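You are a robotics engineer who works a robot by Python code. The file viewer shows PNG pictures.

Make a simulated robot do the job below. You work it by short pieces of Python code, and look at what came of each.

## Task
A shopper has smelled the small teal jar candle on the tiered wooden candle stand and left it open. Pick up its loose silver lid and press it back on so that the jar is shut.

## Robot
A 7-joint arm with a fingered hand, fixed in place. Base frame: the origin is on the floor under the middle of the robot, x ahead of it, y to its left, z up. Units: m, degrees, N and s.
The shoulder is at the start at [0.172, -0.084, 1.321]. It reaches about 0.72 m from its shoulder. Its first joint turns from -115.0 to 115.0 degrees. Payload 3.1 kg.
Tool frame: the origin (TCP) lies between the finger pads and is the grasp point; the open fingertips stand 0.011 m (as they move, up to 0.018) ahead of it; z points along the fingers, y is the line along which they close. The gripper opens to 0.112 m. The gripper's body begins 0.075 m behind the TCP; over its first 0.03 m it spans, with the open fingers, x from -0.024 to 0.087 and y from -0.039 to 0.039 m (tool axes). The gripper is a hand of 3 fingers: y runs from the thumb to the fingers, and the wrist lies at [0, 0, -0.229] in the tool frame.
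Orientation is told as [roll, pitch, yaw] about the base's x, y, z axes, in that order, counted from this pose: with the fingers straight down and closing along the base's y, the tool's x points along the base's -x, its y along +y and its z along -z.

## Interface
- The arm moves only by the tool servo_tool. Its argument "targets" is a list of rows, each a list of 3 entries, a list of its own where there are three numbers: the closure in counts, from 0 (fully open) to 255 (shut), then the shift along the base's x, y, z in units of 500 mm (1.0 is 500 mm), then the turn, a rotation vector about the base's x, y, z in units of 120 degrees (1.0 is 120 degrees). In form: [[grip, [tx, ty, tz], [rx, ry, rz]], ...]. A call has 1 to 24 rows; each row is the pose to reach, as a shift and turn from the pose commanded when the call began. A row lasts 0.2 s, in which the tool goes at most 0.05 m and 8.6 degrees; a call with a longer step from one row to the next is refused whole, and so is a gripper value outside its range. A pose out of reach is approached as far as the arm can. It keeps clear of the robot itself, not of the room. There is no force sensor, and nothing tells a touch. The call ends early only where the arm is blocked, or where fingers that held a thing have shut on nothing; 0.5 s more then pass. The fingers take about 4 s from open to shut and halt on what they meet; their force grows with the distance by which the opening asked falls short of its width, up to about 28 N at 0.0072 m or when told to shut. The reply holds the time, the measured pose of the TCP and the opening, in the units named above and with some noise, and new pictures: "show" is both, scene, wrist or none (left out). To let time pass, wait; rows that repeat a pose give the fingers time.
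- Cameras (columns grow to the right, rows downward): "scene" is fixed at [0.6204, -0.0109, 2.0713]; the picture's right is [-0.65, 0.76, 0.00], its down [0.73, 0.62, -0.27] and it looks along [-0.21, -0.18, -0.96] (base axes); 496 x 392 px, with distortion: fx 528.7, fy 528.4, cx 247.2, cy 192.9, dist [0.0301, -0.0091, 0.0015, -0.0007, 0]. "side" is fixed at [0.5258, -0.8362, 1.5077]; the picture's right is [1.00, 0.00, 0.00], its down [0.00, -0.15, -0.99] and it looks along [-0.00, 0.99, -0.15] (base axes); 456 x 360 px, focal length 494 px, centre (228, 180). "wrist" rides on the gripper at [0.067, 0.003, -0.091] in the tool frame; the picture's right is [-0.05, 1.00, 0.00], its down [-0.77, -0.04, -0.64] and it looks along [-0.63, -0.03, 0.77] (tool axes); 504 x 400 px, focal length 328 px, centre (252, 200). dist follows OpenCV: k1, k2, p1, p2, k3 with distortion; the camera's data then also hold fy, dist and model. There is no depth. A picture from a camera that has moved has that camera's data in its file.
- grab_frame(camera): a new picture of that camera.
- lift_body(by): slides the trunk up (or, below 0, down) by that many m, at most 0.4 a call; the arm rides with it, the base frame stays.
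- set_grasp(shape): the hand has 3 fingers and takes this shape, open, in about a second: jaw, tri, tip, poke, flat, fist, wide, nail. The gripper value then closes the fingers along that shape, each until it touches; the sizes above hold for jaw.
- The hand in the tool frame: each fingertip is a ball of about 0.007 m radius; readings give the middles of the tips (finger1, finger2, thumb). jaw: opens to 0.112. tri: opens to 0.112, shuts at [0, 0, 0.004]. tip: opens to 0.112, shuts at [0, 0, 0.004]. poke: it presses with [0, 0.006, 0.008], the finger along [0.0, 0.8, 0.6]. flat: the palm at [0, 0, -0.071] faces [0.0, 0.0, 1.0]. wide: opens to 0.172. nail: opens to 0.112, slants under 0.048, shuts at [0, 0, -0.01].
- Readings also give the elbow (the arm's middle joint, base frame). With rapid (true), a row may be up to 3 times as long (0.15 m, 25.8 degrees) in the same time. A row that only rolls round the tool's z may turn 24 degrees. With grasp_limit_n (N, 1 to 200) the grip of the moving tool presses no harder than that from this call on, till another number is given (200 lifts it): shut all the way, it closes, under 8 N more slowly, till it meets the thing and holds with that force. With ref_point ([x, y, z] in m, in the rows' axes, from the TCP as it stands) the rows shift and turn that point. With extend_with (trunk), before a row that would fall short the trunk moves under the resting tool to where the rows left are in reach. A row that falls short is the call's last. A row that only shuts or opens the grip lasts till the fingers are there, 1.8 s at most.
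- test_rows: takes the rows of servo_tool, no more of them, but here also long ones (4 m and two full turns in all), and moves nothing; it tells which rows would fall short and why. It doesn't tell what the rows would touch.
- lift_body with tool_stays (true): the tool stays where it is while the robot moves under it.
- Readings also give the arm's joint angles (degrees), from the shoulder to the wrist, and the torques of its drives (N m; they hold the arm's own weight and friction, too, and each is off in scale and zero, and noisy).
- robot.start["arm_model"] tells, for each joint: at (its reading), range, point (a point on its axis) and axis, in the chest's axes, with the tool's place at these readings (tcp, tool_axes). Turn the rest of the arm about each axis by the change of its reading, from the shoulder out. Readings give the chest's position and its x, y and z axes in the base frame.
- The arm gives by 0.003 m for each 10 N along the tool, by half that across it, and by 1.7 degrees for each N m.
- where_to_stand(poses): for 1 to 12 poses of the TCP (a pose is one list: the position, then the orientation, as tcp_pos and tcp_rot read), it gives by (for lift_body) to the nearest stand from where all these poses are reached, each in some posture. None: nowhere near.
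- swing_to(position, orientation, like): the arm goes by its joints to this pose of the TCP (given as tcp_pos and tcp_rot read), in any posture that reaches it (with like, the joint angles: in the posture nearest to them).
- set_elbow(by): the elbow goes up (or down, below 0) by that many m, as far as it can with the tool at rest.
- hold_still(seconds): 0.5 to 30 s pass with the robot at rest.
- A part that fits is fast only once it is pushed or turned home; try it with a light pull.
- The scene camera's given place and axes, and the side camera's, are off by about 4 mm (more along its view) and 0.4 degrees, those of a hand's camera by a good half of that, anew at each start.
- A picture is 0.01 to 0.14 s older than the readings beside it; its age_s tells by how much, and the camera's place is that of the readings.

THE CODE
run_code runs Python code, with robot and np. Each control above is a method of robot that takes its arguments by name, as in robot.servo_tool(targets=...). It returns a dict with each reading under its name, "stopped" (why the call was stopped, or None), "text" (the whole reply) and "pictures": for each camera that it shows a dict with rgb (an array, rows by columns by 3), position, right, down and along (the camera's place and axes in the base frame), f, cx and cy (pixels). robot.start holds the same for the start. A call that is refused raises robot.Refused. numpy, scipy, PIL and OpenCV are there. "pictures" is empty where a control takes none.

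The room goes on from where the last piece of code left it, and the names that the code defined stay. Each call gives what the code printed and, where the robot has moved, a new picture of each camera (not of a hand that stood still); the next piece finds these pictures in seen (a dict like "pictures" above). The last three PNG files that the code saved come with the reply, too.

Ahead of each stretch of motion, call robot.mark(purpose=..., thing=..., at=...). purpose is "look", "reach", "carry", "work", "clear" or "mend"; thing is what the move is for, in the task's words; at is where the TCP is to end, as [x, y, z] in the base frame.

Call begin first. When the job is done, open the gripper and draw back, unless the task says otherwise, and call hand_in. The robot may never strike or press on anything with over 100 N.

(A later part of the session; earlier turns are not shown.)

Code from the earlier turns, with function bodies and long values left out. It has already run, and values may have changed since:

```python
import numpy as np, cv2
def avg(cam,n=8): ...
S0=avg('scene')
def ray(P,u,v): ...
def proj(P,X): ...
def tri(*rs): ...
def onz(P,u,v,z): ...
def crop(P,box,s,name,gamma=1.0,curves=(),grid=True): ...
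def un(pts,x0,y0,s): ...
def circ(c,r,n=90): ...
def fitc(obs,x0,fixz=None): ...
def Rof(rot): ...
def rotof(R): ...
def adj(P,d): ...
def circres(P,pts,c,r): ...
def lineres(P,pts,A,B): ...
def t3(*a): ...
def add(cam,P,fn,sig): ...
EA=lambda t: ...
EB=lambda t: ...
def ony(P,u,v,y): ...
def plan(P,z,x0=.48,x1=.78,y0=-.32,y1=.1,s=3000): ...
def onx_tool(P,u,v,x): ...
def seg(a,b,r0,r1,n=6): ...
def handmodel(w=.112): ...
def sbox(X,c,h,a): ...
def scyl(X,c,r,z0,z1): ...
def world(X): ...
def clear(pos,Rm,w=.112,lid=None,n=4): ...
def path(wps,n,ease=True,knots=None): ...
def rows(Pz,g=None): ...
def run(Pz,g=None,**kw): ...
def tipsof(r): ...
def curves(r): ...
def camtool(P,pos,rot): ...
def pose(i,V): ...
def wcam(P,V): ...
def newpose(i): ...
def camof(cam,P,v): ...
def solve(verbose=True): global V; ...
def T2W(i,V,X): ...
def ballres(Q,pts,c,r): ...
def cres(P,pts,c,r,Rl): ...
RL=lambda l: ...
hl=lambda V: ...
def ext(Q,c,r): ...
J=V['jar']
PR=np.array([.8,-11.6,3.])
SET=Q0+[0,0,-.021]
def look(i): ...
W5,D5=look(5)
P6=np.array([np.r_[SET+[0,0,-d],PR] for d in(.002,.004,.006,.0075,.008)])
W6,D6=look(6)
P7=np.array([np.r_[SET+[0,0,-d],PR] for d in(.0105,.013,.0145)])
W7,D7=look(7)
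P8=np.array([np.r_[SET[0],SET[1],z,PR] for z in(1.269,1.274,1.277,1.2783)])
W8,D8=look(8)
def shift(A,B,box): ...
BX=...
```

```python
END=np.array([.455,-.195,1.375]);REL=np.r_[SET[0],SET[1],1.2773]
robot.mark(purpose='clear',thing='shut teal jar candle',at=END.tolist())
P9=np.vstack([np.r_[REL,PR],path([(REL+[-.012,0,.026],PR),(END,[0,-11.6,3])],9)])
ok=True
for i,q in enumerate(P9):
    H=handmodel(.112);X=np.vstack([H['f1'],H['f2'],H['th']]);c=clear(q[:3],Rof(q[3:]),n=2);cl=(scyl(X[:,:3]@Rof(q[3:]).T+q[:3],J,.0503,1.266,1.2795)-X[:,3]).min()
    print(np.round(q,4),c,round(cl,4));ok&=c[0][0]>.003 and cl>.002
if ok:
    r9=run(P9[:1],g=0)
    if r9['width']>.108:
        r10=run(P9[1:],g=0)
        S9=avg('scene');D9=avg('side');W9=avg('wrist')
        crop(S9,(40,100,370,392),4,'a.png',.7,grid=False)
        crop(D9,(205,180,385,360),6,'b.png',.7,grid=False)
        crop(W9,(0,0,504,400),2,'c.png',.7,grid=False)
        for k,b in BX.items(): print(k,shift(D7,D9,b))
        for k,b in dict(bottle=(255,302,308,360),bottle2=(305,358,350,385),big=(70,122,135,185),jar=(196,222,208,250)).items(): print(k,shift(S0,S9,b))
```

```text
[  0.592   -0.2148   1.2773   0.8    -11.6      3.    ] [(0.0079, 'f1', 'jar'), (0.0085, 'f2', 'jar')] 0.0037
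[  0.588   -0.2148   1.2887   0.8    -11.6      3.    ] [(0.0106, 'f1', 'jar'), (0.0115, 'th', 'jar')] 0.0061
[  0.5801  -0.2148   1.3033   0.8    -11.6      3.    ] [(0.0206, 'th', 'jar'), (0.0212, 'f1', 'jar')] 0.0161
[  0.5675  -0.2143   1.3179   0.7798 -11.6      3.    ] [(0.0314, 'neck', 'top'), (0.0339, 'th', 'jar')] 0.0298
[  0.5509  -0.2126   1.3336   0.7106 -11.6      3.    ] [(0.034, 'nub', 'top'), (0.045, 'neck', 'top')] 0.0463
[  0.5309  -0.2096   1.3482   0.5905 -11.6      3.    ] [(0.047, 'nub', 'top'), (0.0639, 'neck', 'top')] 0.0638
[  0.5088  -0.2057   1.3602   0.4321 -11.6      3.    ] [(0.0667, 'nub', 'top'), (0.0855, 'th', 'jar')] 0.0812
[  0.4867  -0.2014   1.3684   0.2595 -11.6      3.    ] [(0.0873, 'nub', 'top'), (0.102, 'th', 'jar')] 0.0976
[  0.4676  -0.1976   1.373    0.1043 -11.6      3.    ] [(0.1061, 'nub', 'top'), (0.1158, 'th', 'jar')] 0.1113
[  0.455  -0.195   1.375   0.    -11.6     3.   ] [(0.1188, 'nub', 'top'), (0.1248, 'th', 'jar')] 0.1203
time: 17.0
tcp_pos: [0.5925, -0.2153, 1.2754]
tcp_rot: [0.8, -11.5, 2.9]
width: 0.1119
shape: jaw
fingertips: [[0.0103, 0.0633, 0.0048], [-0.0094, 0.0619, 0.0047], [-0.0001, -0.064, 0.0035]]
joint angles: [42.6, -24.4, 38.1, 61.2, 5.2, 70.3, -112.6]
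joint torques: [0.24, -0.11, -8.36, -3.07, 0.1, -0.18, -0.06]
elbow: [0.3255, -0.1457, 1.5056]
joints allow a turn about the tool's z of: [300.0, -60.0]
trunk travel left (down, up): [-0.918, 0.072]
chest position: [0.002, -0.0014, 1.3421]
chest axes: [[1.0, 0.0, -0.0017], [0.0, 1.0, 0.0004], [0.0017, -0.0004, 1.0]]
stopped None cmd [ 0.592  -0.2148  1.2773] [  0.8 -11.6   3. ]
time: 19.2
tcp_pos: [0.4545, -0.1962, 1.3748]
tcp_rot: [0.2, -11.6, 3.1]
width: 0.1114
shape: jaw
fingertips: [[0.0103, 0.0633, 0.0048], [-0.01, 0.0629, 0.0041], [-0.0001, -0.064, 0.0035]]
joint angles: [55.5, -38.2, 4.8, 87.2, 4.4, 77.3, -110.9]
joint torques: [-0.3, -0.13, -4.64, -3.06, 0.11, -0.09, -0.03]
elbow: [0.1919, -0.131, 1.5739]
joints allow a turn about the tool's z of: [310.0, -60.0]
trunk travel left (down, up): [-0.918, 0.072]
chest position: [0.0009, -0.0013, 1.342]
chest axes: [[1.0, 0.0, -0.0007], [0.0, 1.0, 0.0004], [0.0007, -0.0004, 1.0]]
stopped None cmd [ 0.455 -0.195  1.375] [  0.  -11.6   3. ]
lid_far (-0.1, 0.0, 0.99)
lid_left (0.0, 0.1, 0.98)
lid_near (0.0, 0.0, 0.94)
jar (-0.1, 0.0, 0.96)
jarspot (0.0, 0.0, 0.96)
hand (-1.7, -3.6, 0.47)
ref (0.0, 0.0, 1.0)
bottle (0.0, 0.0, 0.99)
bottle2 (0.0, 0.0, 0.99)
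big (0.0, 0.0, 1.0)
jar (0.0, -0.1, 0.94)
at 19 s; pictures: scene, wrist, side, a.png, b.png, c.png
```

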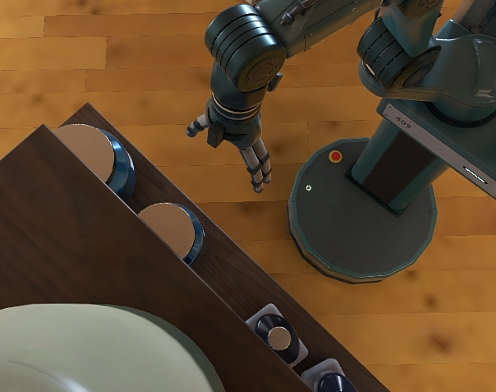

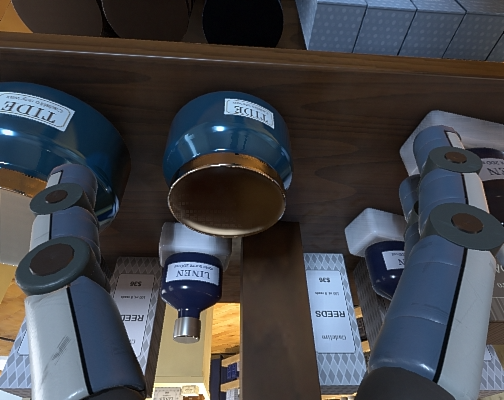

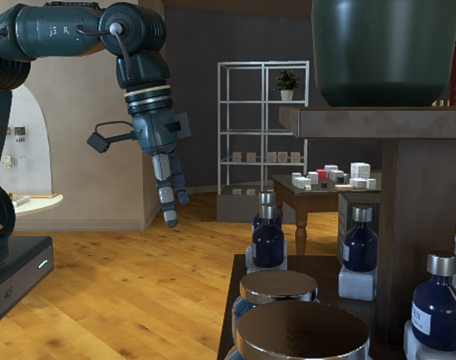

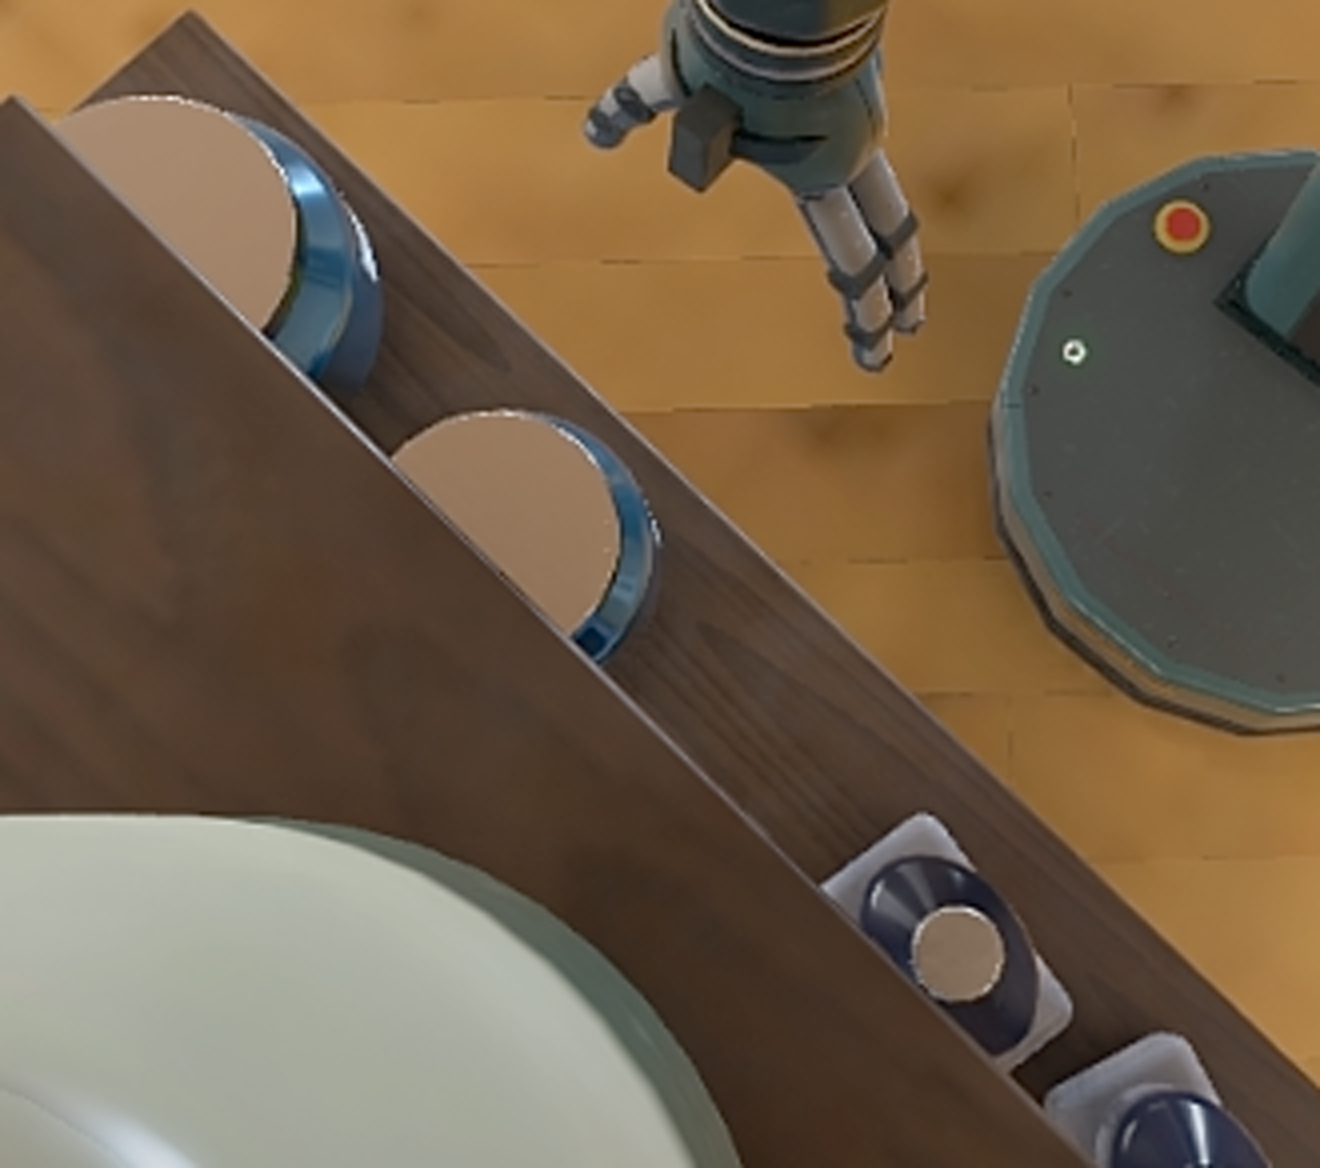

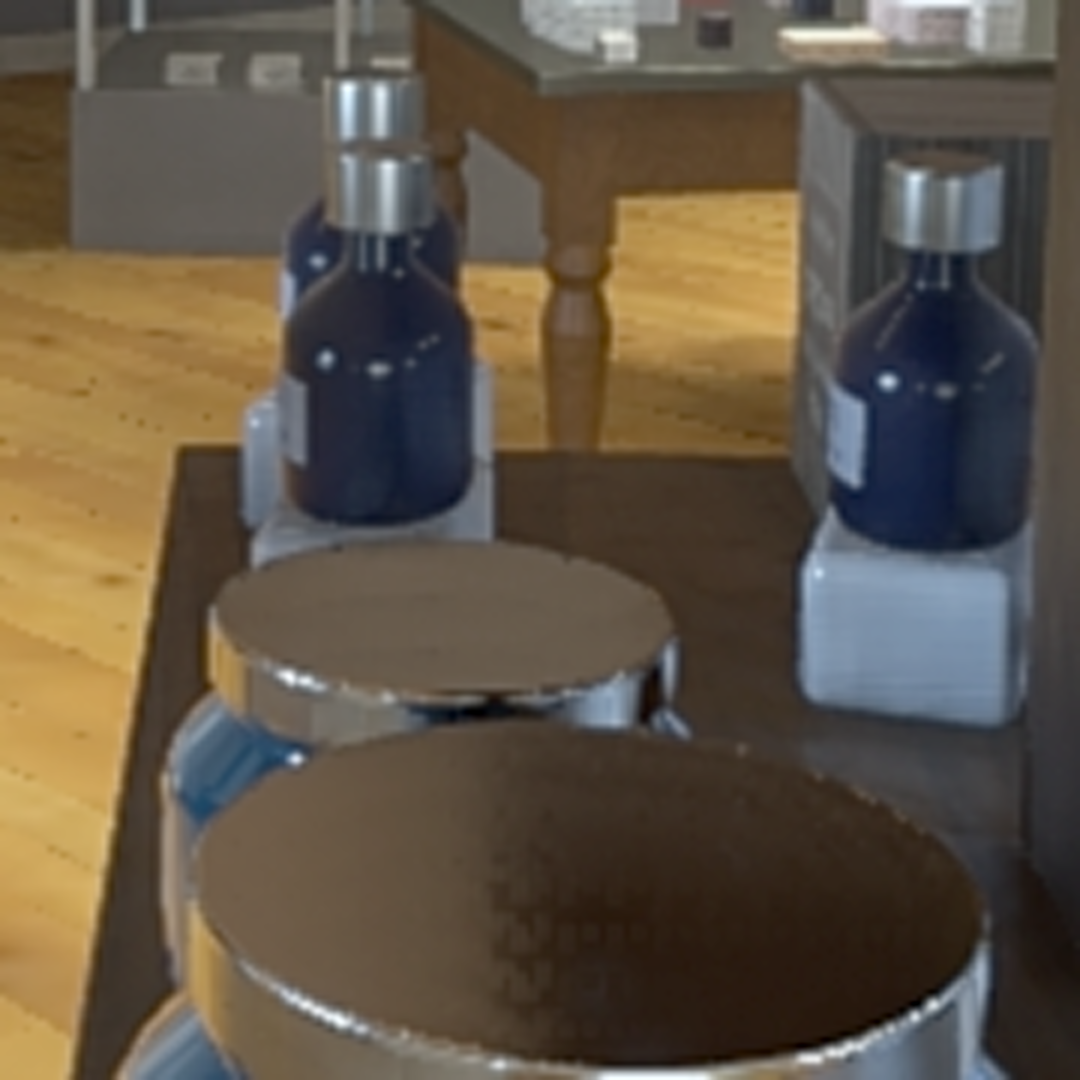

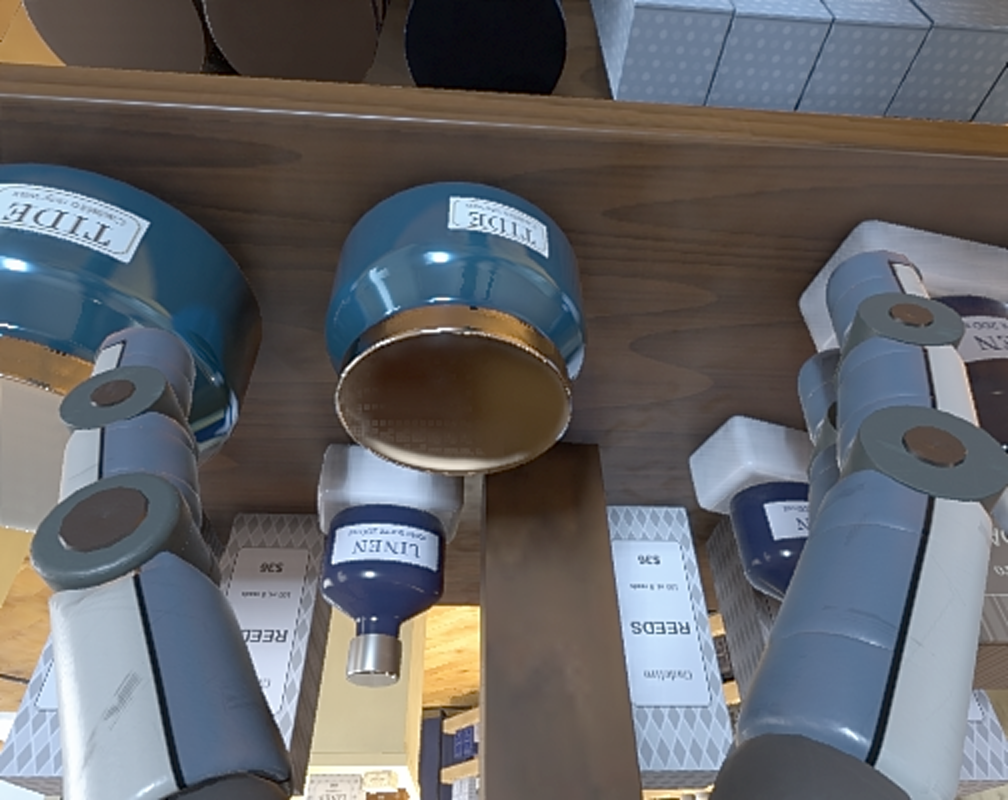

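Request:
hand_in()

```text
Handed in.
```

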